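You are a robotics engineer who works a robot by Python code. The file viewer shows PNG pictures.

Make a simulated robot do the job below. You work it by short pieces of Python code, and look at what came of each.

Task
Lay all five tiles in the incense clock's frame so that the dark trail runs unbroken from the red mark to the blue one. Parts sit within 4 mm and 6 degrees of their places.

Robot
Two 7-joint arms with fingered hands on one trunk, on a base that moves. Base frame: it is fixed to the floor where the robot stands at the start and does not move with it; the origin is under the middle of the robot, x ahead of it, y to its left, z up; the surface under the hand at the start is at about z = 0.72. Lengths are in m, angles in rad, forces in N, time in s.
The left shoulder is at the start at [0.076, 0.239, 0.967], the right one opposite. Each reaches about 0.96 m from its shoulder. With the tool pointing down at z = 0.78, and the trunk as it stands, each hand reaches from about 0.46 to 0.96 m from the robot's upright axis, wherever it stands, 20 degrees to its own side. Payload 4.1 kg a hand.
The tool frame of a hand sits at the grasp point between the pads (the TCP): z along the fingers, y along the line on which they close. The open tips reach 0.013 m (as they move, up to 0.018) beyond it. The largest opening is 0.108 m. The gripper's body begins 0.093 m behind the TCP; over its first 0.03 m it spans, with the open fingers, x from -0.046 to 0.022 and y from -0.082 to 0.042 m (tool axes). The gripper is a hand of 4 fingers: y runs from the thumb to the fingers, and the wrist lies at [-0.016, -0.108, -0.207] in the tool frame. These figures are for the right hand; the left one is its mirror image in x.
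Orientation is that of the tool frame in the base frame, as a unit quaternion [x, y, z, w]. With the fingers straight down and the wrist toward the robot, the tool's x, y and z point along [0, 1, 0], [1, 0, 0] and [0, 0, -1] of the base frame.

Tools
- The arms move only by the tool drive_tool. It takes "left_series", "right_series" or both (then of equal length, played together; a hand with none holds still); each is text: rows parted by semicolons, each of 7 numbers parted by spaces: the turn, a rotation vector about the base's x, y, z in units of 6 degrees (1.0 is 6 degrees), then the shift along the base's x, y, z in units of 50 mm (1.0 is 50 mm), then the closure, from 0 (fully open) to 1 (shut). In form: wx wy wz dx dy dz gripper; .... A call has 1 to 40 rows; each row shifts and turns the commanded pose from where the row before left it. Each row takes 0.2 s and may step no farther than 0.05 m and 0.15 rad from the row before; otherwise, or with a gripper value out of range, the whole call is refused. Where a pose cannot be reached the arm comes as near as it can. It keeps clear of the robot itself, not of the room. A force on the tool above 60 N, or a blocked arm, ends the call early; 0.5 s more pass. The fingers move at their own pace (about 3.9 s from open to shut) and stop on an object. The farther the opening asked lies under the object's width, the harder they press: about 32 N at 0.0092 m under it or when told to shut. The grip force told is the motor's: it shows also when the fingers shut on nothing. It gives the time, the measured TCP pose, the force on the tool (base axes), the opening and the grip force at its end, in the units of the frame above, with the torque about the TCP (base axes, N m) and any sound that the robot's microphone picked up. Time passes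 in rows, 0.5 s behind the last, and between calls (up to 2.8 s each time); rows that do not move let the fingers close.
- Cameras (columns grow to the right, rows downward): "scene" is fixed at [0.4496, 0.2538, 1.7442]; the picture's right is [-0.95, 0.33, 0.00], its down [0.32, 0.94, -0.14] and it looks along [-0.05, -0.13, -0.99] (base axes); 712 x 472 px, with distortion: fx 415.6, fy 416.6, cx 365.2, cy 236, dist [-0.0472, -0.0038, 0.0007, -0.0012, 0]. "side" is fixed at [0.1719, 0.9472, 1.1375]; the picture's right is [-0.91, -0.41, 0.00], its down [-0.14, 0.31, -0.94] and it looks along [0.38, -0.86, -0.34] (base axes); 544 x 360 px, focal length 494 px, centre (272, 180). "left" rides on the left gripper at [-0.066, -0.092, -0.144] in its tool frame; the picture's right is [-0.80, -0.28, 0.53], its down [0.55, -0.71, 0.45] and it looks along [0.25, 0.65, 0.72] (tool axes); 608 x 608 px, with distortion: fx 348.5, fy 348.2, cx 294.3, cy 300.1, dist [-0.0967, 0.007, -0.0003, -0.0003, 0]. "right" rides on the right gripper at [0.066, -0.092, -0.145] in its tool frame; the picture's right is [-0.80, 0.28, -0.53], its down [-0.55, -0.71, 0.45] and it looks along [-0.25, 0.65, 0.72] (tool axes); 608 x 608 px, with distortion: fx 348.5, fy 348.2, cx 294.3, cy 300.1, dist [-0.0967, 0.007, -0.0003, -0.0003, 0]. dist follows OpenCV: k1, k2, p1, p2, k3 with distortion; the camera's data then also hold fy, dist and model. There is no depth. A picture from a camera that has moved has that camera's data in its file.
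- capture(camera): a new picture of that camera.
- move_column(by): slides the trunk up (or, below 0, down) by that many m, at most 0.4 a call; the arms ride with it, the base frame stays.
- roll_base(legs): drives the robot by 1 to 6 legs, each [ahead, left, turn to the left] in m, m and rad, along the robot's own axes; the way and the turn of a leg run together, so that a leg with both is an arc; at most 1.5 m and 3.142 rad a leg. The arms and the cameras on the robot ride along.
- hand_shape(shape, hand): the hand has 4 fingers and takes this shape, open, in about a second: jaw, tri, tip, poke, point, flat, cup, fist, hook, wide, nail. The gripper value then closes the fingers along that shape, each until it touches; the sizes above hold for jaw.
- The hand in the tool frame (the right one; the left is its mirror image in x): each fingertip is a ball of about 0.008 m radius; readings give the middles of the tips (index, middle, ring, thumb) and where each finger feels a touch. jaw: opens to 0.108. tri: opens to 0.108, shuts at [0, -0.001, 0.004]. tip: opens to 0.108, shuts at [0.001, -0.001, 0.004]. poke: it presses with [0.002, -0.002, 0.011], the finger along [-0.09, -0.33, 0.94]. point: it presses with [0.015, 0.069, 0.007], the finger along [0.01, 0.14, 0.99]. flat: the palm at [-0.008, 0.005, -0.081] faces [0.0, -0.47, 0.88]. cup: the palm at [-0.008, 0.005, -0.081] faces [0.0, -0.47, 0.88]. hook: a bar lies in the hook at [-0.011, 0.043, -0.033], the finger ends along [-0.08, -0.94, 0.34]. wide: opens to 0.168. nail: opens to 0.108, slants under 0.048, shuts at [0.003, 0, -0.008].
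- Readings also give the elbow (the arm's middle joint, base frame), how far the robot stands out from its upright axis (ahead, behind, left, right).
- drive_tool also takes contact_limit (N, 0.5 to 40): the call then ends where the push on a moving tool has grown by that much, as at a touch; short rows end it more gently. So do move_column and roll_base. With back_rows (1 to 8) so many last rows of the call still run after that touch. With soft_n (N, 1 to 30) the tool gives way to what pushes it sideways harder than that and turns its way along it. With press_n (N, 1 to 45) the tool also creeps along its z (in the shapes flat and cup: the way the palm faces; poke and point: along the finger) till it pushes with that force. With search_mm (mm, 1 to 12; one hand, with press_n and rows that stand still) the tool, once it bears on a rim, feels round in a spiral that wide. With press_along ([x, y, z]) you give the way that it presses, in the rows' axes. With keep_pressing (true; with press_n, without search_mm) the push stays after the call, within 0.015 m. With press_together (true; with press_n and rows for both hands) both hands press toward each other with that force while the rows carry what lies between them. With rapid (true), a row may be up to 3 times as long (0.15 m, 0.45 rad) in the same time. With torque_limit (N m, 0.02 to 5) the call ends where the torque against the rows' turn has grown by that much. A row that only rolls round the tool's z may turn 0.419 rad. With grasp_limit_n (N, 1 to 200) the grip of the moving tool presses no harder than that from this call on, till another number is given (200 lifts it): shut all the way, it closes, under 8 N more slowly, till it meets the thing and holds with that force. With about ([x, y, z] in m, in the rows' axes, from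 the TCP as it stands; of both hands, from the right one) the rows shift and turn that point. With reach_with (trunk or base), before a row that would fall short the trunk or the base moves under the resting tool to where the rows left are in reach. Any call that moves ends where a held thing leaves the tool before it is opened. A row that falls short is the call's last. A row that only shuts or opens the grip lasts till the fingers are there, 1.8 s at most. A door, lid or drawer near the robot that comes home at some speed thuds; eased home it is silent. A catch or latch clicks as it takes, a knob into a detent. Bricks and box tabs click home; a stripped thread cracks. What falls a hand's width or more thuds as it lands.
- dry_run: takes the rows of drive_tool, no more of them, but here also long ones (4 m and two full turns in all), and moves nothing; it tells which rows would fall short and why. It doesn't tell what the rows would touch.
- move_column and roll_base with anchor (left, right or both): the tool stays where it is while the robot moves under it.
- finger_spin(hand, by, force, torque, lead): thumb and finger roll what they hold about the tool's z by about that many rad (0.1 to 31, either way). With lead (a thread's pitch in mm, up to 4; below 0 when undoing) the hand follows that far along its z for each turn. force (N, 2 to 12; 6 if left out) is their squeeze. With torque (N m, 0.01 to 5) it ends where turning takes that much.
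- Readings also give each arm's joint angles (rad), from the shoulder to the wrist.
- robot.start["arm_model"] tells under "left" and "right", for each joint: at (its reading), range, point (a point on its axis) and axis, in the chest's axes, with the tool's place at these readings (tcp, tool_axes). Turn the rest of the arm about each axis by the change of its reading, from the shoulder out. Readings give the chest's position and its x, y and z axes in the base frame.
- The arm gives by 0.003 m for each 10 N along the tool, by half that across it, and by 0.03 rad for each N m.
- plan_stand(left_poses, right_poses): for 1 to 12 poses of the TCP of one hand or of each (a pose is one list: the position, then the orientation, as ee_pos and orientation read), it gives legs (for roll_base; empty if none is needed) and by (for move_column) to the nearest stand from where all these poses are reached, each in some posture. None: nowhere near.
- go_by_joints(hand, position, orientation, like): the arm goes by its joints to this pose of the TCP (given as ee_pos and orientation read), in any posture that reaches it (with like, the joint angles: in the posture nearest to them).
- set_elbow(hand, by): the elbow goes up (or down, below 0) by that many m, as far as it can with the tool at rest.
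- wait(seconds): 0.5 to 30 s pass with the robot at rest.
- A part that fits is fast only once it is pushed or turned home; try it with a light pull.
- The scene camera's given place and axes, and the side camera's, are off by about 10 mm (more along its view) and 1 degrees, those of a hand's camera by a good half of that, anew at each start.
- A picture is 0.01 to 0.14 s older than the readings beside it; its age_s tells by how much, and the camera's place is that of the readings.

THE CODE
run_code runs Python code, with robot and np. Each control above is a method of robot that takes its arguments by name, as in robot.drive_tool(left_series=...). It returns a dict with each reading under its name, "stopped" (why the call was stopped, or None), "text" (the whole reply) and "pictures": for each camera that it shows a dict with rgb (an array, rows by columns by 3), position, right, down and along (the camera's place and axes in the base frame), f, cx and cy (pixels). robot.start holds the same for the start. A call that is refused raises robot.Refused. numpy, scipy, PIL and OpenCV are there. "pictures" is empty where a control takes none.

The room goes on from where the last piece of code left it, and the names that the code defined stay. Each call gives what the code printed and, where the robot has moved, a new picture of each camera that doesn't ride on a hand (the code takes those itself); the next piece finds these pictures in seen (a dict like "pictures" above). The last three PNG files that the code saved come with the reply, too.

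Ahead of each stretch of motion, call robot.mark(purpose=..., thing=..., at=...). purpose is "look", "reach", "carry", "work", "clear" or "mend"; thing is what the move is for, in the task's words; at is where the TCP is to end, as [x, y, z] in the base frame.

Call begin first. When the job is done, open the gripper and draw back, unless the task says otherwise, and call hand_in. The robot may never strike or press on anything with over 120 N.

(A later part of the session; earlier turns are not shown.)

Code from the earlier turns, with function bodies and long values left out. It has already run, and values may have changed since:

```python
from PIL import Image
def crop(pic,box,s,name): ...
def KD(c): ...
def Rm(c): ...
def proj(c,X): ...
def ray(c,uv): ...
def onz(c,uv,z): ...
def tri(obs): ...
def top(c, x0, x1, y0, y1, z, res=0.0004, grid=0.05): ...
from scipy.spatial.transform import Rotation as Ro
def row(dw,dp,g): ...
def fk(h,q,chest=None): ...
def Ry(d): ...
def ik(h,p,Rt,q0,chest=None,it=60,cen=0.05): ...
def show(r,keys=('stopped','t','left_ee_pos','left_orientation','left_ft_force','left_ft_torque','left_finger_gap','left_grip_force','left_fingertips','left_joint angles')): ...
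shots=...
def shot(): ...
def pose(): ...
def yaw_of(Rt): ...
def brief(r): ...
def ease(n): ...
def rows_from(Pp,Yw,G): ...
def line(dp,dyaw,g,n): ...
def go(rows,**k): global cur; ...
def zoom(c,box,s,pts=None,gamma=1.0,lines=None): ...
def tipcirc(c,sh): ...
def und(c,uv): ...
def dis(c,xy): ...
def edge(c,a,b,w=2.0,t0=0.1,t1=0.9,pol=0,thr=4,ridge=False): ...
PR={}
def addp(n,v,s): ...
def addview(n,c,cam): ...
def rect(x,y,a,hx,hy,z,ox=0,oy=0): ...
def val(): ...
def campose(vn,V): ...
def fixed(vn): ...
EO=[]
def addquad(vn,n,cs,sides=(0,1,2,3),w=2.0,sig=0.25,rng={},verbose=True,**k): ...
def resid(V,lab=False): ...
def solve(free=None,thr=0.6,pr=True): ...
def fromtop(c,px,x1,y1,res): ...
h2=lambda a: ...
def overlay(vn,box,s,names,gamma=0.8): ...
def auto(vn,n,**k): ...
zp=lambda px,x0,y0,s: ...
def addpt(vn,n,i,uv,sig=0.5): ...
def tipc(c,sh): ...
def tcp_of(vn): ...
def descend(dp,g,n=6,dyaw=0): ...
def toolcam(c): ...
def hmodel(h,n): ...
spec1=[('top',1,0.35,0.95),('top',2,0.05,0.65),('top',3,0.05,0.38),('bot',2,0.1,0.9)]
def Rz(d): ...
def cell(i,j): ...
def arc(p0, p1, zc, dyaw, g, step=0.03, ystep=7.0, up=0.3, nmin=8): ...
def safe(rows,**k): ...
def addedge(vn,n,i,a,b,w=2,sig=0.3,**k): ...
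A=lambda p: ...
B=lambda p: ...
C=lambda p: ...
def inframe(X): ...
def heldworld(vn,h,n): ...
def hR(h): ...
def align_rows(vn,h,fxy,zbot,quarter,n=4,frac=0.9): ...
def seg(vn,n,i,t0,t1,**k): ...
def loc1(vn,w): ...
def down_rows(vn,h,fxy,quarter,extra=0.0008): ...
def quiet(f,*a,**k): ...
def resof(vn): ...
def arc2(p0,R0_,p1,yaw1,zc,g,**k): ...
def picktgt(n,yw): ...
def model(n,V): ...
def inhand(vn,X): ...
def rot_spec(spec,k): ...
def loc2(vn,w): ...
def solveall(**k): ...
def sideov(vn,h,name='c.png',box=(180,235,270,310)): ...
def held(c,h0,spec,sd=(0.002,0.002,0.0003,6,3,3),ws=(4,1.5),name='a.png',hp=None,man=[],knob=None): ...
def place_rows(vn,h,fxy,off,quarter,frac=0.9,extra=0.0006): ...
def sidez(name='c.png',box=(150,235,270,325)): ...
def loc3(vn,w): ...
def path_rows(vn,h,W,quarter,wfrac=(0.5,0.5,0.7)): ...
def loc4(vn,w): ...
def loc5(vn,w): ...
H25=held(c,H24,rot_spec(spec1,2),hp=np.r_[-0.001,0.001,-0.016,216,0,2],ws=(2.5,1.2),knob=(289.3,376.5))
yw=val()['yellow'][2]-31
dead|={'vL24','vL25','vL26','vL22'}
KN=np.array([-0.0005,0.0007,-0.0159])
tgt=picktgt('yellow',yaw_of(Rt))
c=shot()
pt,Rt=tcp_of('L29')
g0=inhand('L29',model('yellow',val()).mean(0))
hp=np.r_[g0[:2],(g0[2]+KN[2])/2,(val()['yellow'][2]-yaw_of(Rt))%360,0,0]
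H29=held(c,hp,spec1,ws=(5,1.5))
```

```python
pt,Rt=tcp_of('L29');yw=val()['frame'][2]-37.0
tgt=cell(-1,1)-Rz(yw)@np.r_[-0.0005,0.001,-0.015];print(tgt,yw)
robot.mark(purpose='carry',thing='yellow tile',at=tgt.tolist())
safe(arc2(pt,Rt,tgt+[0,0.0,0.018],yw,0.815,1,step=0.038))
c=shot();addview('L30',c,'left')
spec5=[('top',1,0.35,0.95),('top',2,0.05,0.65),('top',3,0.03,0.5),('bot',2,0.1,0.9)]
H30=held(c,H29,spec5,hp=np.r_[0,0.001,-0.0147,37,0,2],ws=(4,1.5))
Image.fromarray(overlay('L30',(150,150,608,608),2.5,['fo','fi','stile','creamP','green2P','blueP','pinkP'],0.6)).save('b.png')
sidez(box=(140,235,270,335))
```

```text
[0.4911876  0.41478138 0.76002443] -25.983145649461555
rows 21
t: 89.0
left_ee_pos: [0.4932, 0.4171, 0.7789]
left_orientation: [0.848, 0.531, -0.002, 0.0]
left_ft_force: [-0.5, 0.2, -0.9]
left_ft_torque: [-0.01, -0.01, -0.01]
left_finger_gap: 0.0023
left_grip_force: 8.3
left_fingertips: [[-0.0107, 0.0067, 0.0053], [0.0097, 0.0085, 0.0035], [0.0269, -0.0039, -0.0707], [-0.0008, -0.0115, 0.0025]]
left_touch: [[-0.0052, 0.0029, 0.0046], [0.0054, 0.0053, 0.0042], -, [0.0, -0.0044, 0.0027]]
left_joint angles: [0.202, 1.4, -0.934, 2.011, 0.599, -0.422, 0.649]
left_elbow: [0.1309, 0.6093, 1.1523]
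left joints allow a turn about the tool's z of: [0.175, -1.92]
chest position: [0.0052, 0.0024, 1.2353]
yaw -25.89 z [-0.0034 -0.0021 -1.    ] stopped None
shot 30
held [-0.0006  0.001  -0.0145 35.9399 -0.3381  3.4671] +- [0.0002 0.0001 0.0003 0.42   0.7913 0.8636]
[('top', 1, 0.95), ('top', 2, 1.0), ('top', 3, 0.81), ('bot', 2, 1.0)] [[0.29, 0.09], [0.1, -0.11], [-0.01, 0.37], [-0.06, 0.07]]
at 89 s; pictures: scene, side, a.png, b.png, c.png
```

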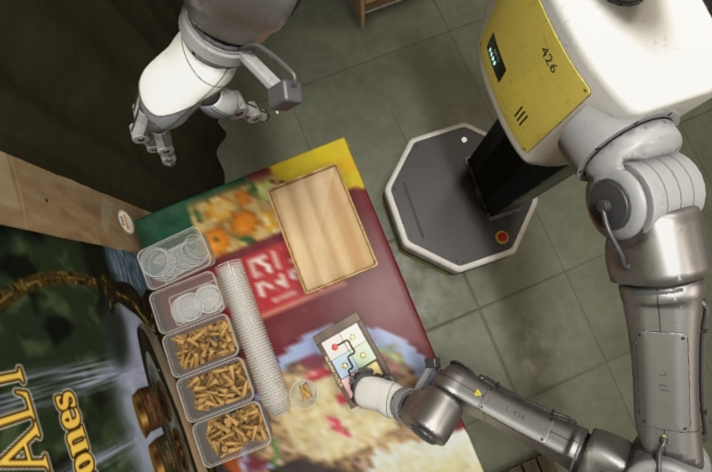

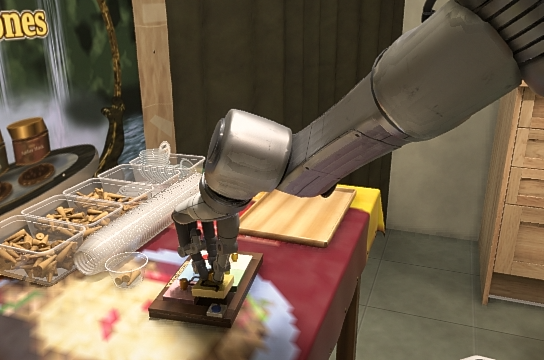

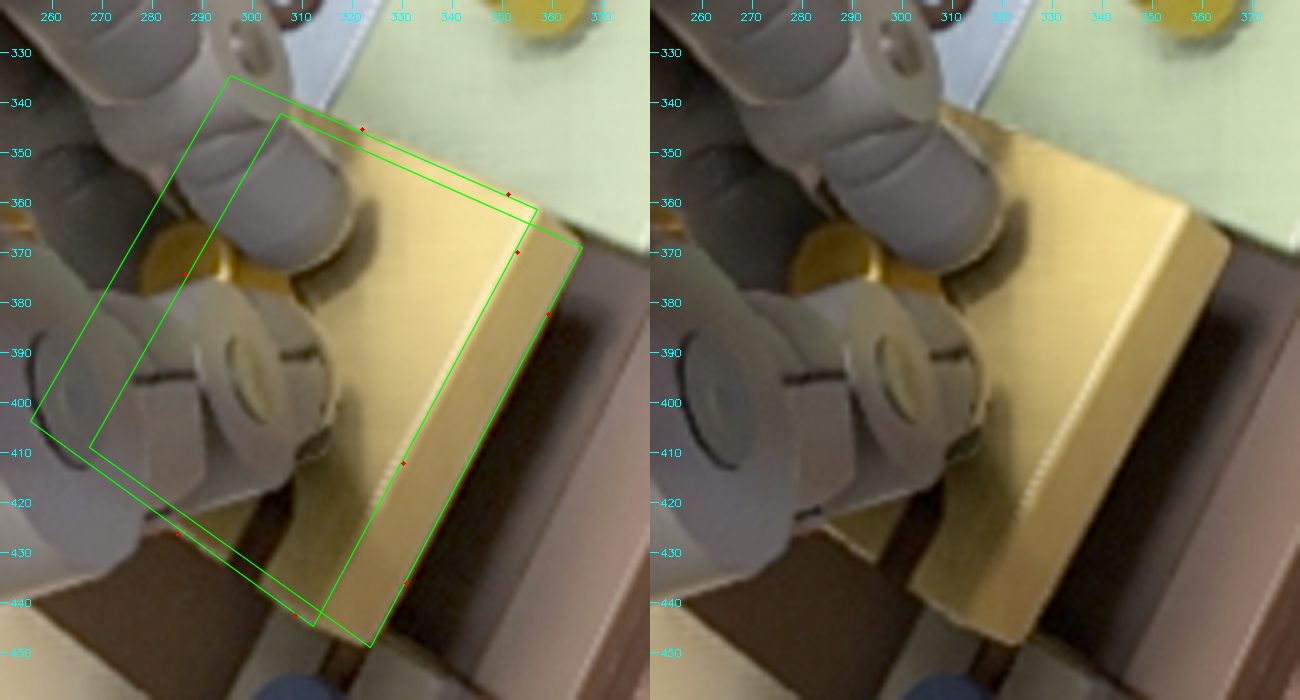

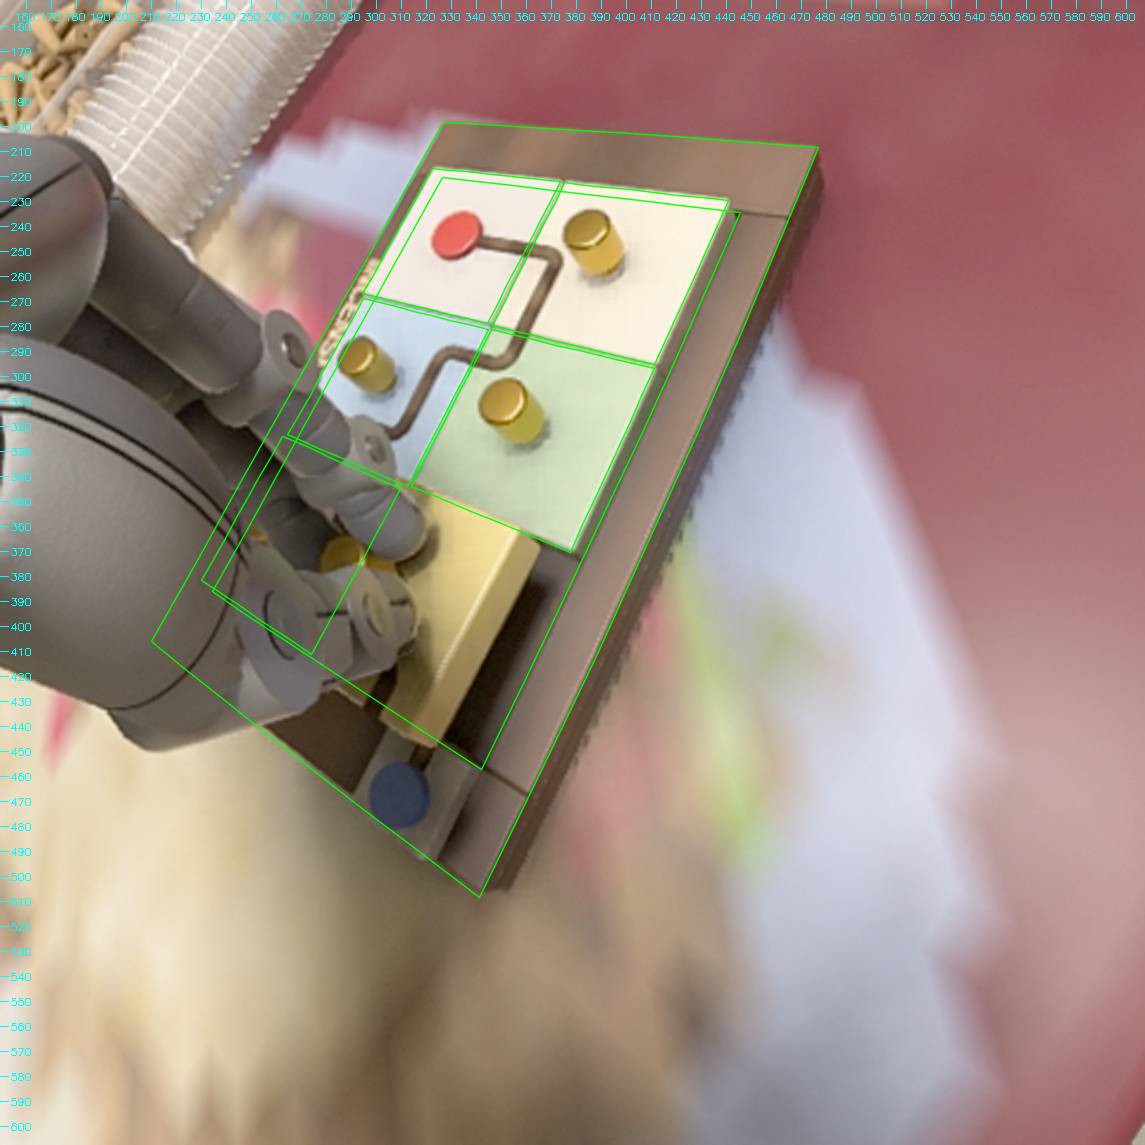

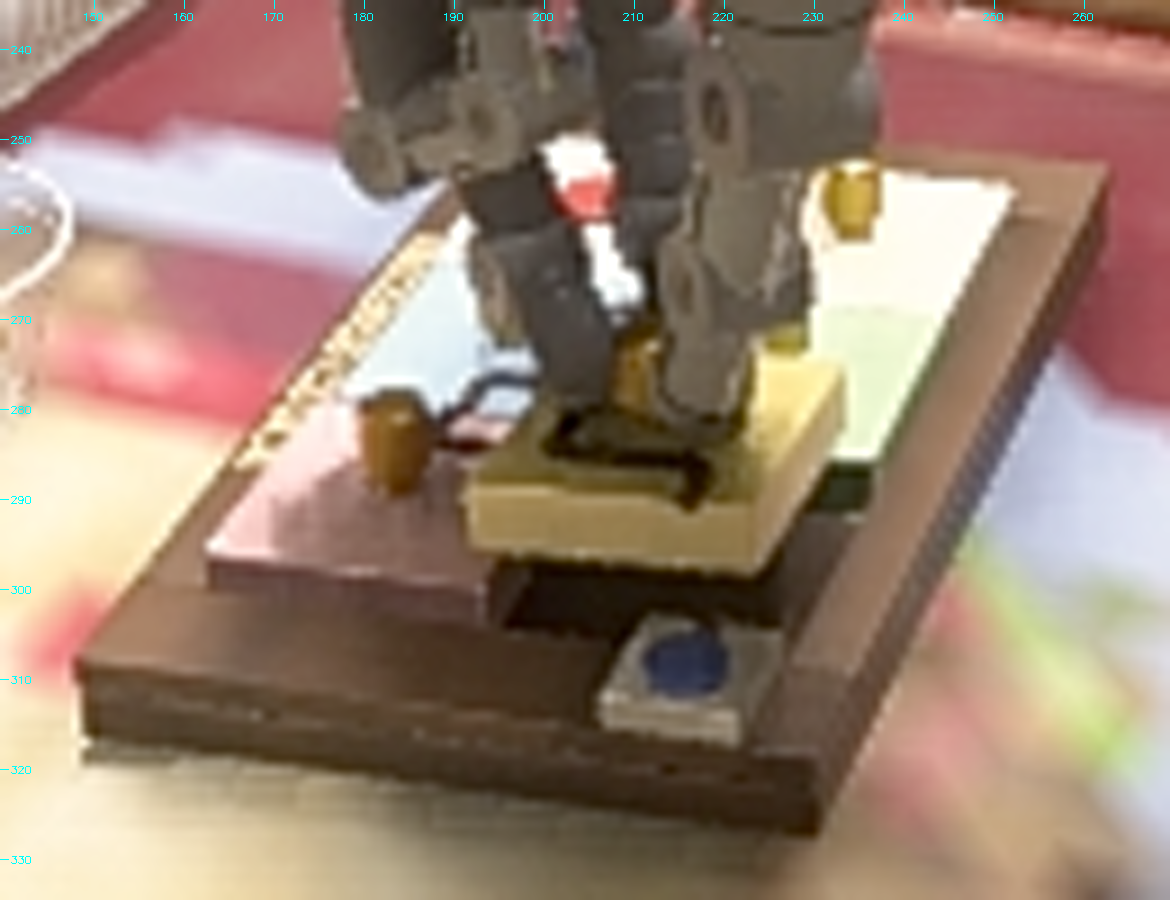

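```python
def loc6(vn,w):
    seg(vn,'stile',1,0.08,0.92,w=w);seg(vn,'stile',0,0.45,0.95,w=w);seg(vn,'creamP',1,0.08,0.92,w=w);seg(vn,'creamP',2,0.08,0.92,w=w)
    seg(vn,'green2P',2,0.08,0.92,w=w)
    seg(vn,'fo',1,0.03,0.95,w=w,thr=2,sig=0.4);seg(vn,'fo',3,0.36,0.55,w=w,thr=2)
    solve(['v'+vn])
quiet(loc6,'L30',4);quiet(loc6,'L30',1.5);resof('L30')
hp5=np.r_[0,0.001,-0.0147,37,0,2];kn5=(286.8,374.3)
H30=held(shots[30]['pic'],H30,spec5,hp=hp5,ws=(2,1.2),knob=kn5)
print('held bottom',inframe(heldworld('L30',H30,'bot')).round(4))
sideov('L30',H30,name='b.png',box=(160,255,250,330))
rows,p1=align_rows('L30',H30,(-0.0236,0.0485),0.7475,0,2)
go(rows);c=shot();addview('L31',c,'left');PR['vL31'][0]=PR['vL30'][0].copy()
quiet(loc6,'L31',4);quiet(loc6,'L31',1.5);resof('L31')
H31=held(c,H30,spec5,hp=hp5,ws=(2,1.2),knob=kn5)
pt,Rt=tcp_of('L31');print(pt,p1,yaw_of(Rt))
print('held bottom',inframe(heldworld('L31',H31,'bot')).round(4));print('held bottom old',inframe(heldworld('L31',H30,'bot')).round(4))
sidez(box=(140,235,270,335))
```

```text
[('stile', 1, [-0.1, 0.0]), ('stile', 0, [0.0, 0.1]), ('creamP', 1, [-0.0, 0.0]), ('creamP', 2, [0.0, -0.0]), ('green2P', 2, [0.0, 0.1]), ('fo', 1, [0.1, 0.0]), ('fo', 3, [-0.0, -0.0])]
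held [-0.0006  0.0009 -0.0145 35.992  -0.1997  3.5574] +- [0.0002 0.0001 0.0003 0.3872 0.6729 0.7401]
[('top', 1, 0.95), ('top', 2, 1.0), ('top', 3, 0.81), ('bot', 2, 1.0)] [[0.31, 0.07], [0.08, -0.11], [0.02, 0.37], [-0.08, 0.1], [0.07, -0.03]]
held bottom [[ 0.0019  0.0715  0.7524]
 [ 0.001   0.0253  0.7511]
 [-0.0452  0.0261  0.7538]
 [-0.0443  0.0723  0.7551]]
dp [-0.0032 -0.0003 -0.0056] w deg [-0.91 -3.16  1.05]
t: 89.9
left_ee_pos: [0.489, 0.4149, 0.7725]
left_orientation: [0.843, 0.538, 0.016, 0.02]
left_ft_force: [-0.1, -0.4, -1.3]
left_ft_torque: [0.01, 0.0, -0.03]
left_finger_gap: 0.0023
left_grip_force: 8.1
left_fingertips: [[-0.0107, 0.0067, 0.0053], [0.0097, 0.0085, 0.0035], [0.0269, -0.0039, -0.0707], [-0.0008, -0.0115, 0.0025]]
left_touch: [[-0.0063, 0.0041, 0.0047], [0.0045, 0.0043, 0.0047], -, [0.0004, -0.0046, 0.0023]]
left_joint angles: [0.096, 1.36, -0.845, 1.998, 0.476, -0.391, 0.702]
left_elbow: [0.1128, 0.6091, 1.1346]
left joints allow a turn about the tool's z of: [0.349, -4.538]
chest position: [0.0049, 0.0025, 1.2353]
yaw -24.91 z [ 0.0485 -0.0165 -0.9987] stopped None
shot 31
[('stile', 1, [-0.1, 0.1]), ('stile', 0, [0.0, 0.1]), ('creamP', 1, [-0.0, -0.0]), ('creamP', 2, [0.1, -0.0]), ('green2P', 2, [-0.0, 0.0]), ('fo', 1, [-0.1, 0.1]), ('fo', 3, [-0.0, -0.0])]
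held [-0.0006  0.001  -0.0145 36.0519 -0.027   3.7562] +- [0.0002 0.0001 0.0003 0.3784 0.6698 0.7333]
[('top', 1, 0.97), ('top', 2, 1.0), ('top', 3, 0.94), ('bot', 2, 1.0)] [[0.16, 0.17], [0.1, -0.08], [0.07, 0.25], [-0.07, 0.05], [0.04, 0.0]]
[0.49045062 0.41537118 0.77366447] [0.49094469 0.41564368 0.77314419] -25.13155489456623
held bottom [[-0.001   0.0716  0.7482]
 [-0.001   0.0254  0.7476]
 [-0.0473  0.0255  0.7478]
 [-0.0472  0.0717  0.7484]]
held bottom old [[-0.0009  0.0715  0.7481]
 [-0.001   0.0253  0.7477]
 [-0.0473  0.0254  0.7479]
 [-0.0472  0.0717  0.7483]]
at 90 s; pictures: scene, side, b.png, a.png, c.png
```

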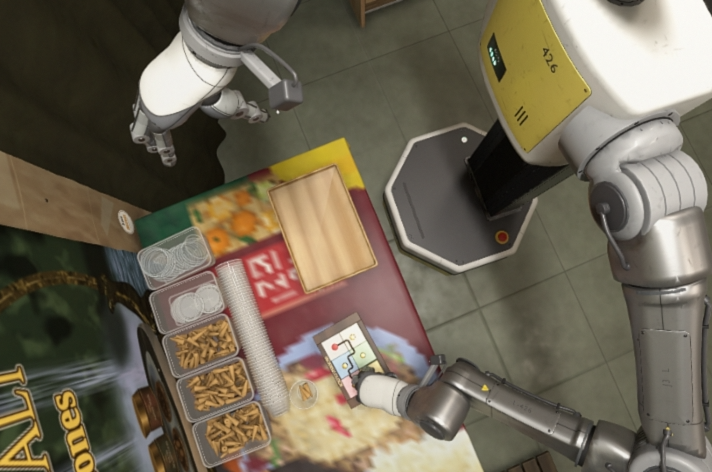

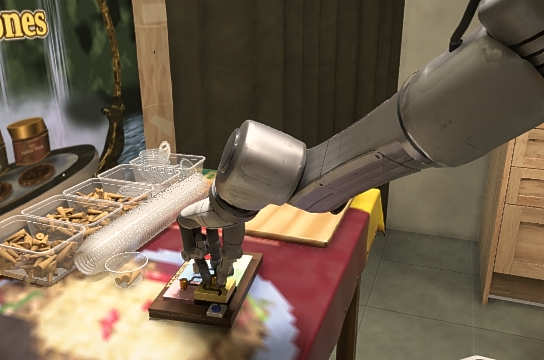

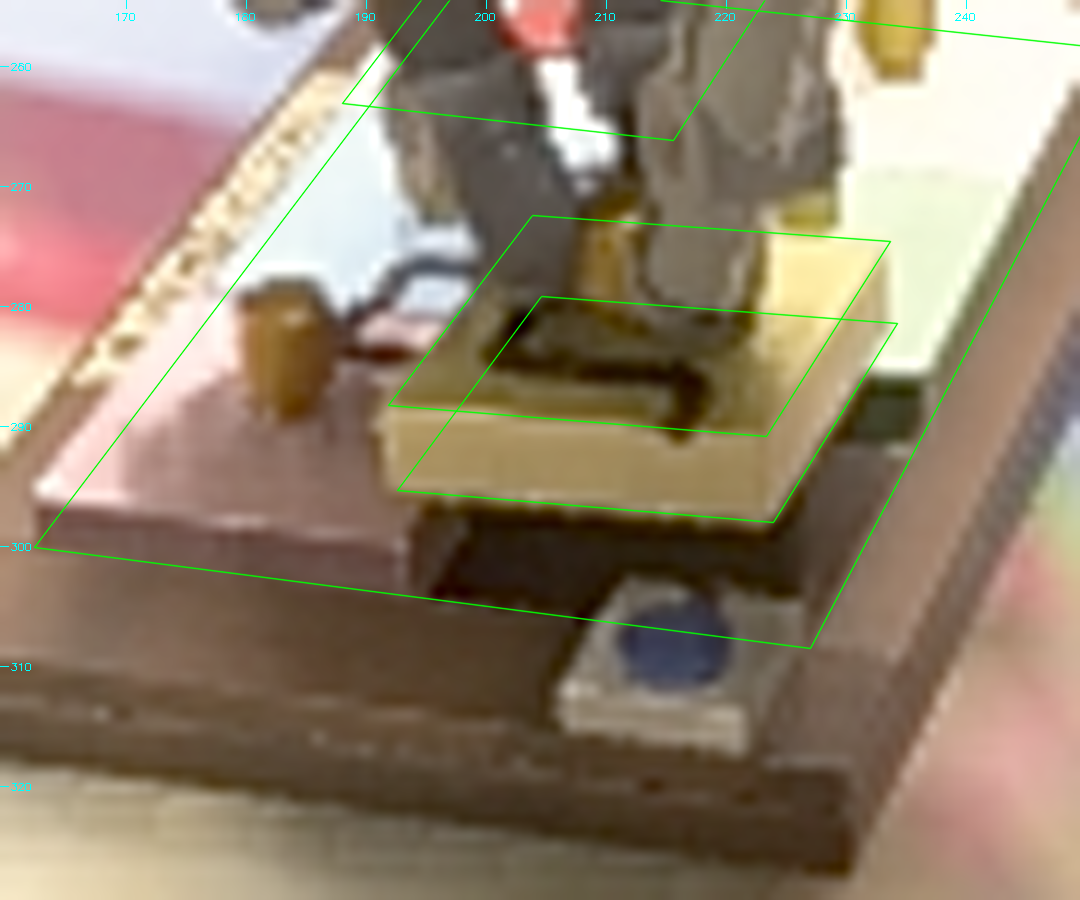

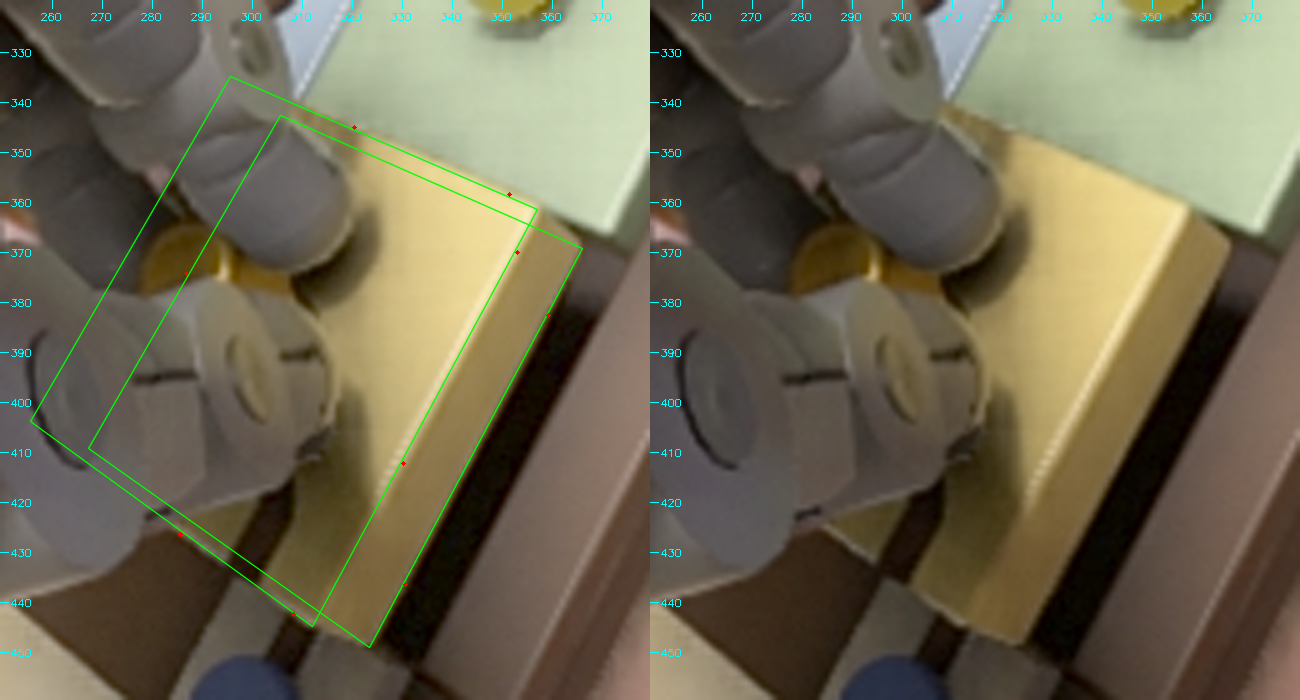

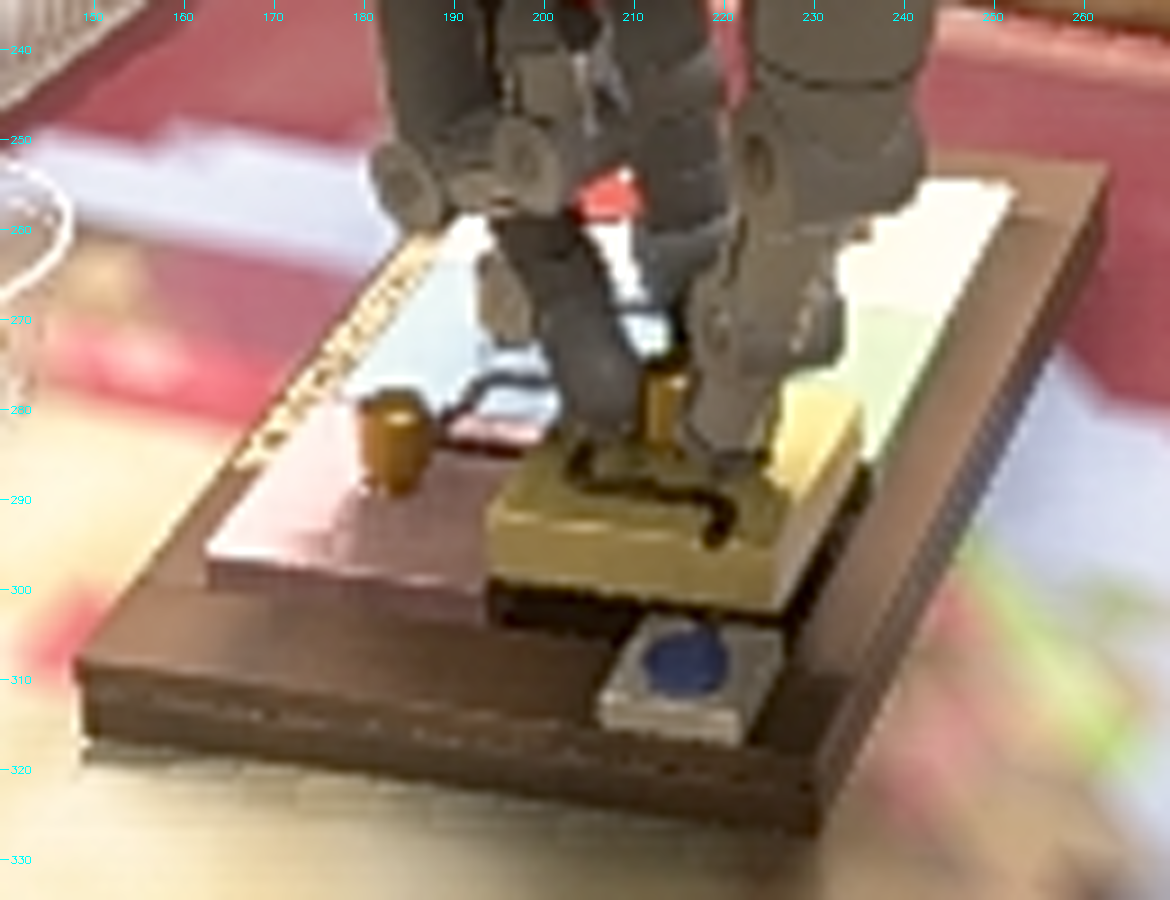

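```python
go(path_rows('L31',H31,[(-0.0240,0.0476,0.0128),(-0.0240,0.0476,0.011),(-0.0240,0.0476,0.009),(-0.0233,0.0476,0.0068),(-0.0233,0.0476,0.0045),(-0.0233,0.0476,0.002),(-0.0236,0.0478,0.0001)],0,wfrac=(0,0,0)),contact_limit=4)
c=shot();addview('L32',c,'left');PR['vL32'][0]=PR['vL31'][0].copy()
quiet(loc6,'L32',4);quiet(loc6,'L32',1.5);resof('L32')
pt,Rt=tcp_of('L32');print(pt,yaw_of(Rt))
print('held bottom if unchanged',inframe(heldworld('L32',H31,'bot')).round(4))
addp('yellowP',[*cell(-1,1)[:2],11],np.array([0.003,0.003,3]))
Image.fromarray(np.hstack([overlay('L32',(240,300,400,510),4,['fi','pinkP','green2P','yellowP','yellowP.knob'],0.6),zoom(c,(240,300,400,510),4,gamma=0.6)])).save('a.png')
sidez(box=(140,235,270,335))
```

```text
total [ 0.0007 -0.0006 -0.014 ] [-0. -0.  0.]
t: 91.8
left_ee_pos: [0.4913, 0.4158, 0.7578]
left_orientation: [0.843, 0.538, 0.016, 0.02]
left_ft_force: [1.1, 0.7, 0.3]
left_ft_torque: [-0.03, 0.03, 0.0]
left_finger_gap: 0.003
left_grip_force: 7.7
left_fingertips: [[-0.0107, 0.0067, 0.0053], [0.0097, 0.0085, 0.0035], [0.0269, -0.0039, -0.0707], [-0.0008, -0.0115, 0.0025]]
left_touch: [[-0.005, 0.0027, 0.0048], [0.0055, 0.0056, 0.0038], -, [0.0005, -0.0056, 0.003]]
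left_joint angles: [0.094, 1.326, -0.852, 1.965, 0.466, -0.384, 0.688]
left_elbow: [0.1141, 0.6046, 1.125]
left joints allow a turn about the tool's z of: [0.349, -4.538]
chest position: [0.005, 0.0023, 1.2353]
yaw -24.91 z [ 0.0485 -0.0165 -0.9987] stopped None
shot 32
[('stile', 1, [-0.1, -0.2]), ('stile', 0, [0.0, 0.1]), ('creamP', 1, [0.1, -0.0]), ('creamP', 2, [0.1, -0.1]), ('green2P', 2, [0.0, 0.0]), ('fo', 1, [0.1, 0.3]), ('fo', 3, [-0.1, 0.0])]
[0.49150865 0.41460752 0.75952547] -25.13401011506361
held bottom if unchanged [[-0.0001  0.0707  0.734 ]
 [-0.0002  0.0244  0.7334]
 [-0.0464  0.0245  0.7337]
 [-0.0464  0.0707  0.7343]]
at 92 s; pictures: scene, side, a.png, c.png
```

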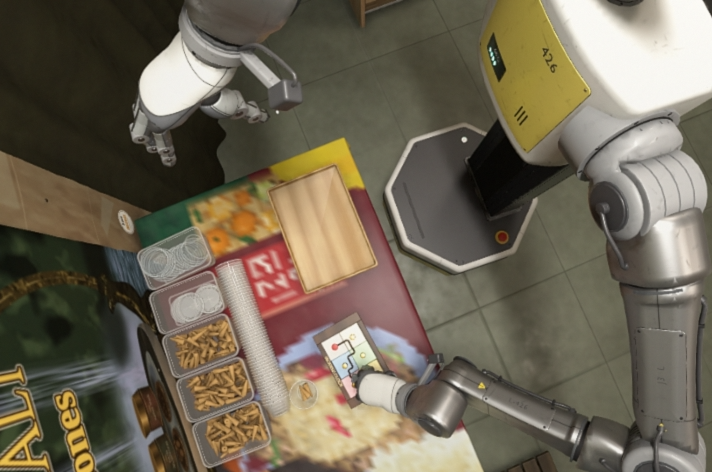

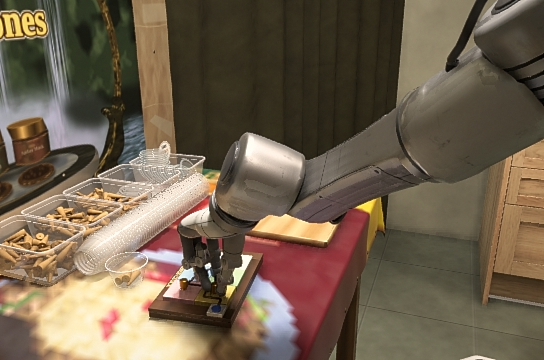

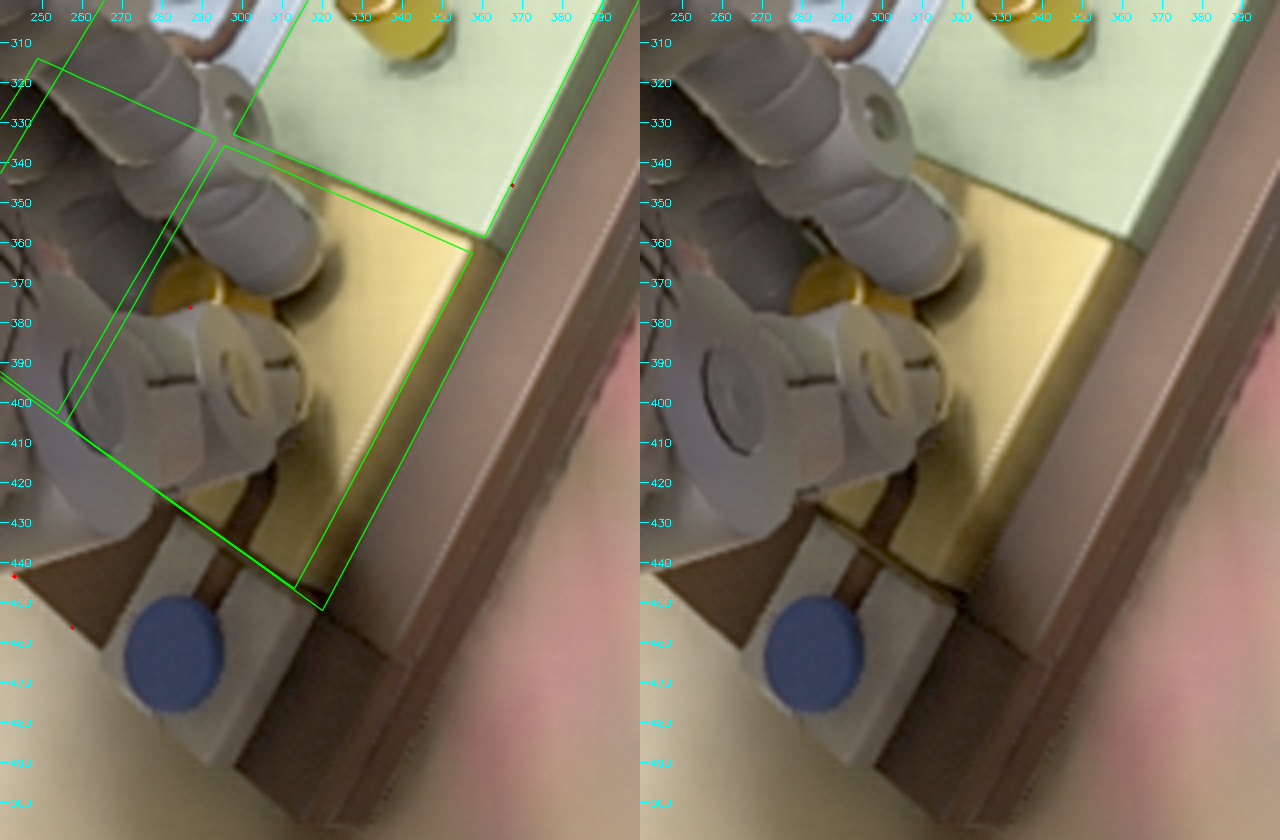

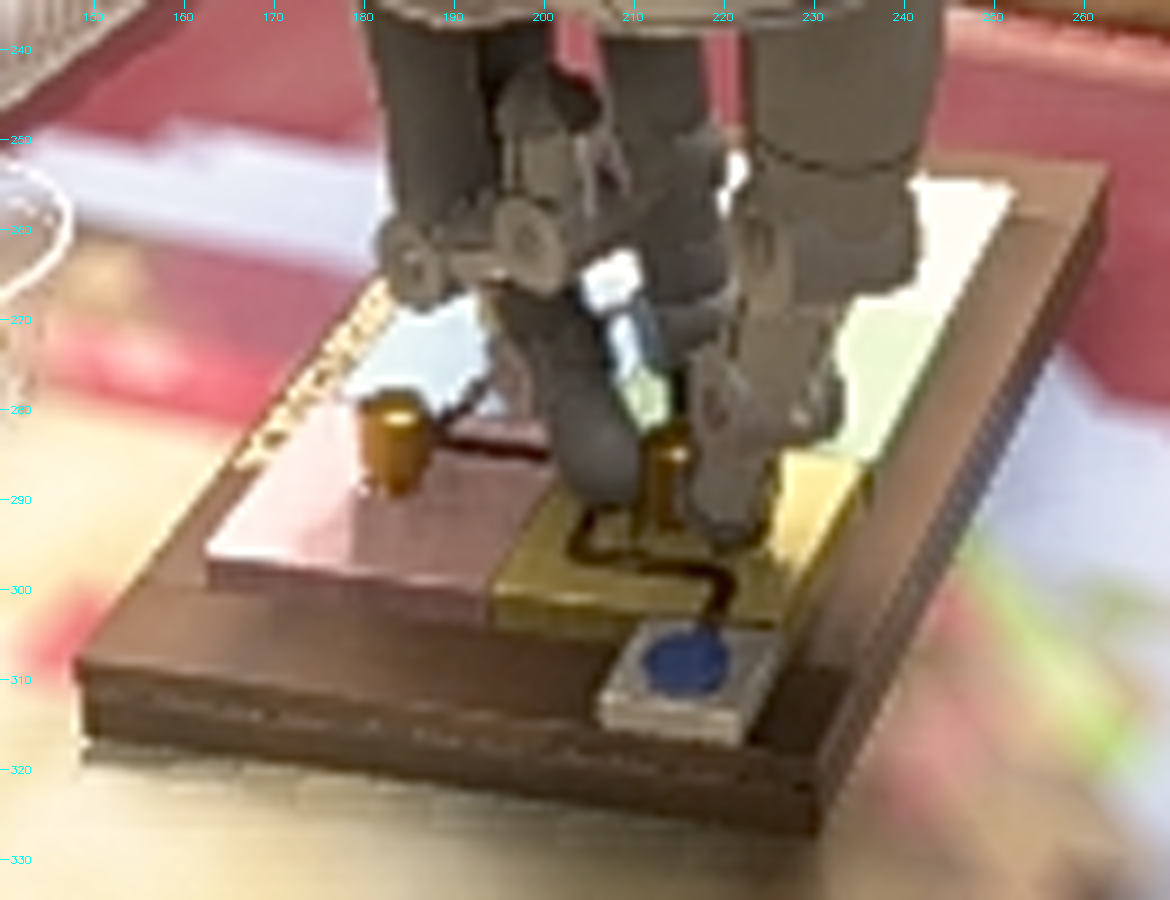

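```python
pt,Rt=tcp_of('L32');end=np.array([0.49,0.50,0.94])
robot.mark(purpose='clear',thing='yellow tile',at=end.tolist())
go('0 0 0 0 0 0 0.80')
n=10;s=ease(n);s2=np.clip((s-0.2)/0.8,0,1);d=end-pt
Pp=np.c_[s2*d[0],s2*d[1],s*d[2]];w=Ro.from_matrix(Ry(-15)@Rt.T).as_rotvec()
safe('; '.join(row(w*(s2[i+1]-s2[i]),Pp[i+1]-Pp[i],0.8 if i<3 else 0) for i in range(n)))
c=shot();addview('L33',c,'left')
crop(c,(0,0,608,608),1.6,'a.png')
Image.fromarray(top(fixed('L33'),0.43,0.62,0.26,0.49,val()['zs'][0],0.0002)).save('b.png')
sidez(box=(140,235,270,335))
```

```text
t: 93.4
left_ee_pos: [0.4911, 0.4161, 0.7575]
left_orientation: [0.843, 0.538, 0.016, 0.02]
left_ft_force: [-0.2, -0.1, -0.1]
left_mean force: [0.24, 0.2, 0.34]
left_ft_torque: [0.03, -0.01, -0.01]
left_finger_gap: 0.0236
left_grip_force: 0.1
left_fingertips: [[-0.0092, 0.0191, 0.0042], [0.0087, 0.0194, 0.0043], [0.0273, -0.0075, -0.0604], [0.0015, -0.0188, 0.0021]]
left_joint angles: [0.094, 1.326, -0.852, 1.965, 0.464, -0.384, 0.688]
left_elbow: [0.1141, 0.6046, 1.125]
left joints allow a turn about the tool's z of: [0.349, -4.538]
chest position: [0.005, 0.0023, 1.2353]
yaw -24.91 z [ 0.0485 -0.0165 -0.9987] stopped None
t: 96.0
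left_ee_pos: [0.4888, 0.5008, 0.9385]
left_orientation: [0.793, 0.61, -0.001, -0.001]
left_ft_force: [0.1, 0.0, -0.5]
left_ft_torque: [0.03, -0.02, -0.01]
left_finger_gap: 0.1059
left_grip_force: 0.2
left_fingertips: [[-0.0092, 0.0608, 0.0046], [0.0088, 0.0615, 0.0047], [0.0261, -0.0065, -0.0606], [0.0074, -0.0619, 0.0027]]
left_joint angles: [0.175, 1.857, -0.787, 2.166, 0.918, -0.326, 0.757]
left_elbow: [0.0974, 0.6117, 1.3261]
left joints allow a turn about the tool's z of: [0.0, -2.269]
chest position: [0.005, 0.0026, 1.2353]
yaw -14.86 z [-0.0028  0.0004 -1.    ] stopped None
shot 33
at 96 s; pictures: scene, side, a.png, b.png, c.png
```

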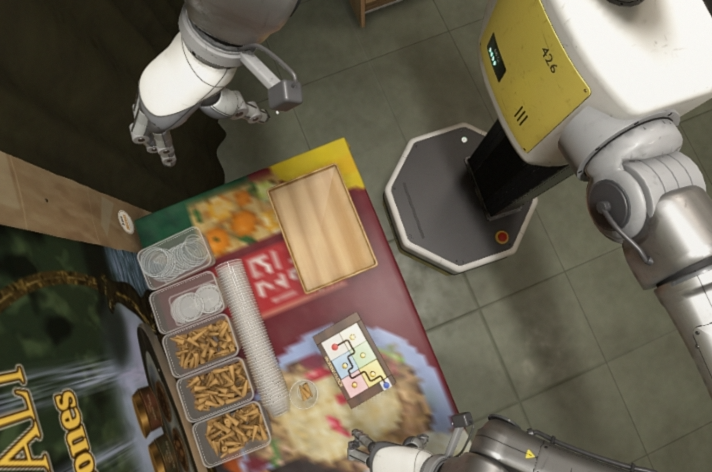

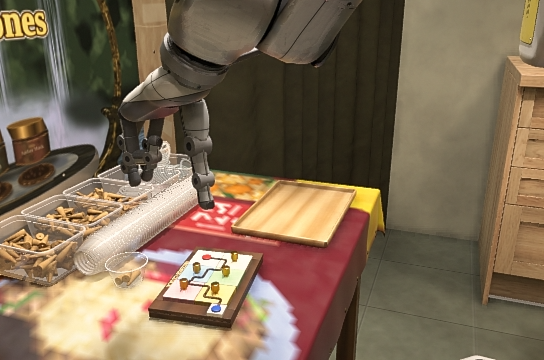

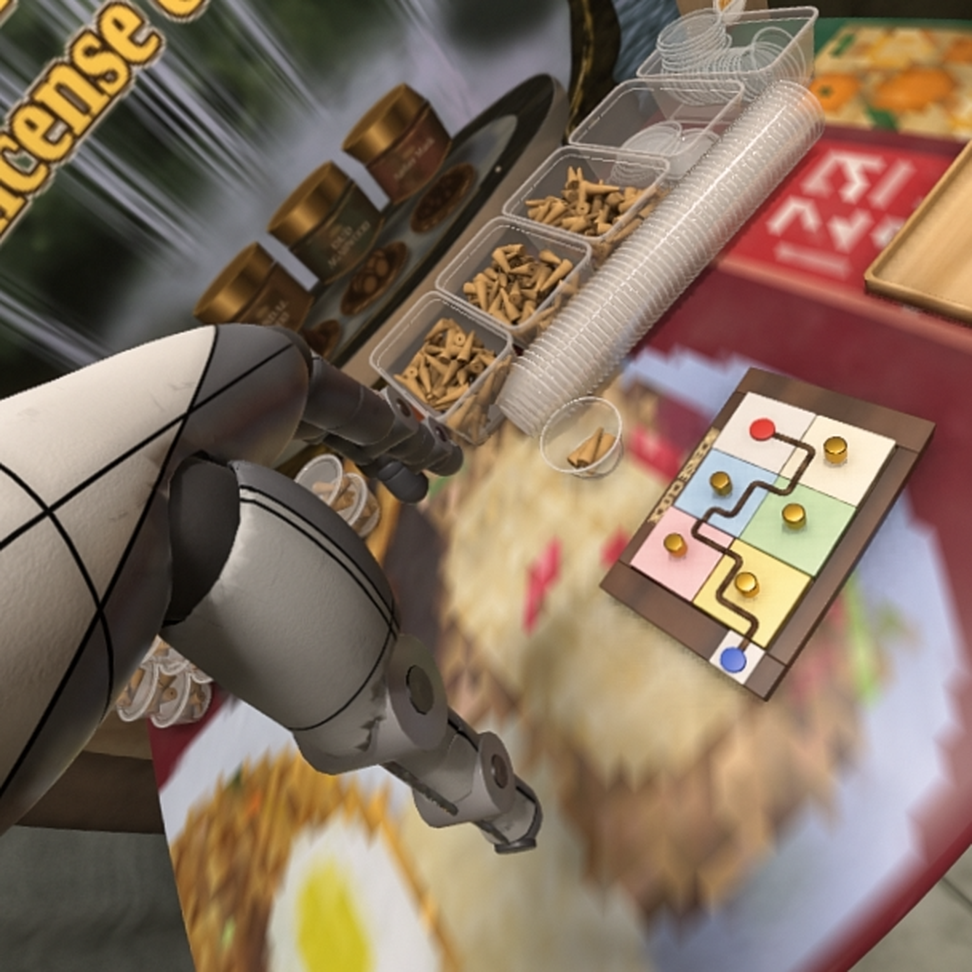

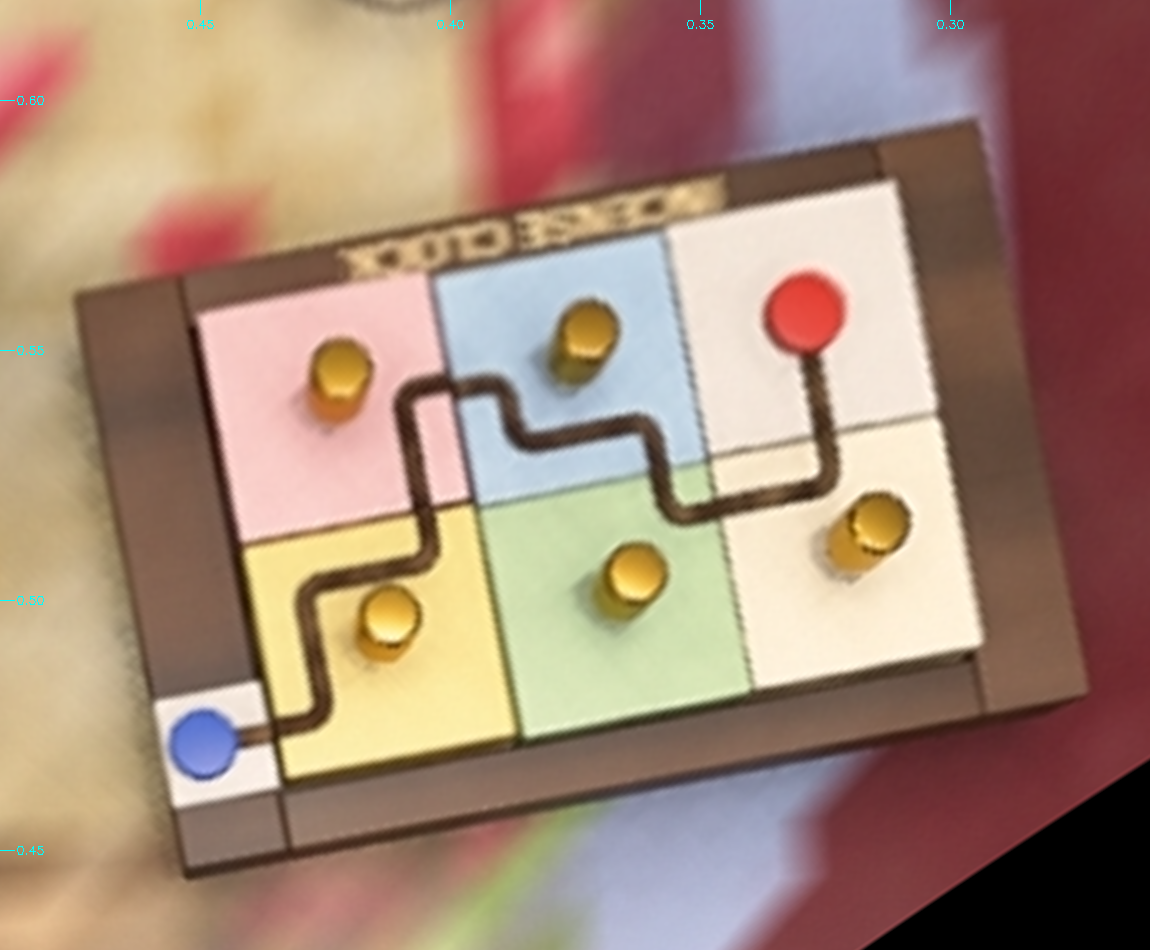

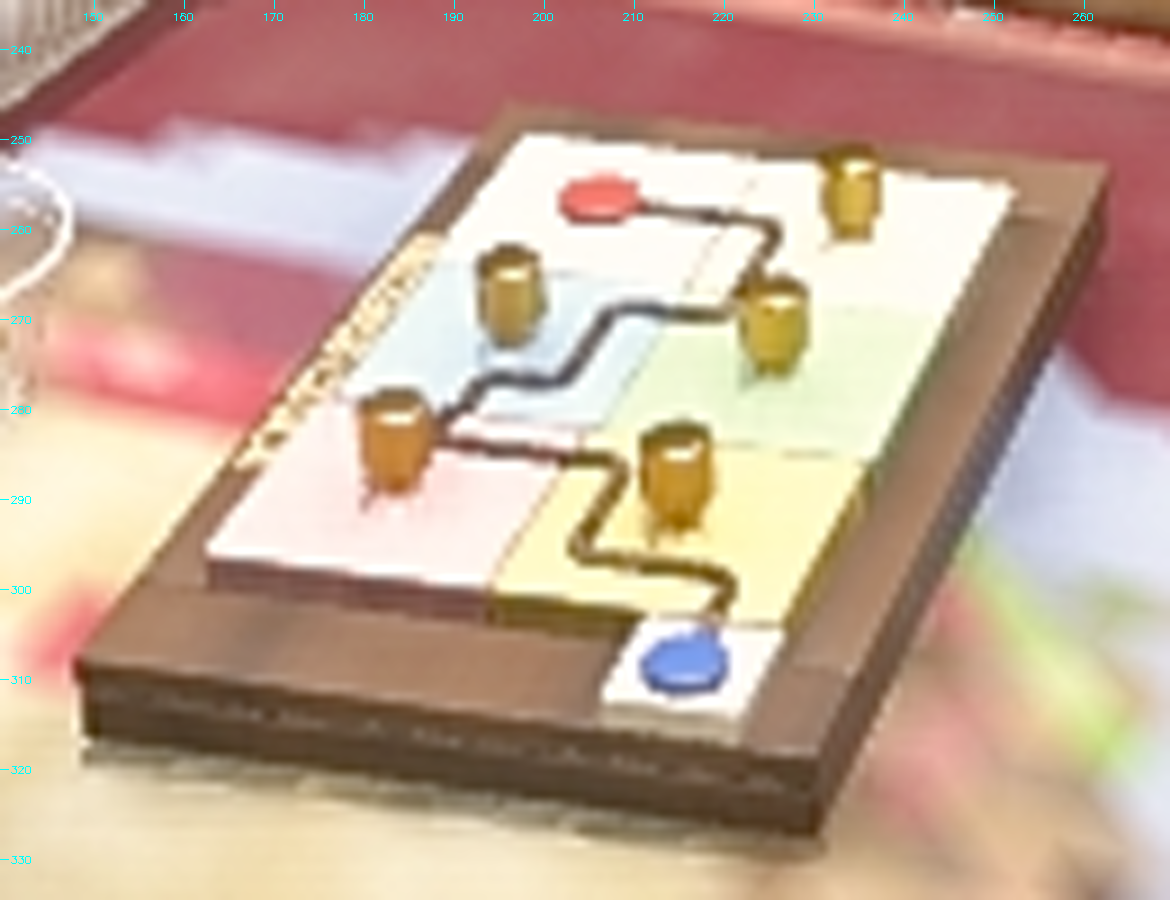

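Request:
hand_in()

```text
Handed in.
```

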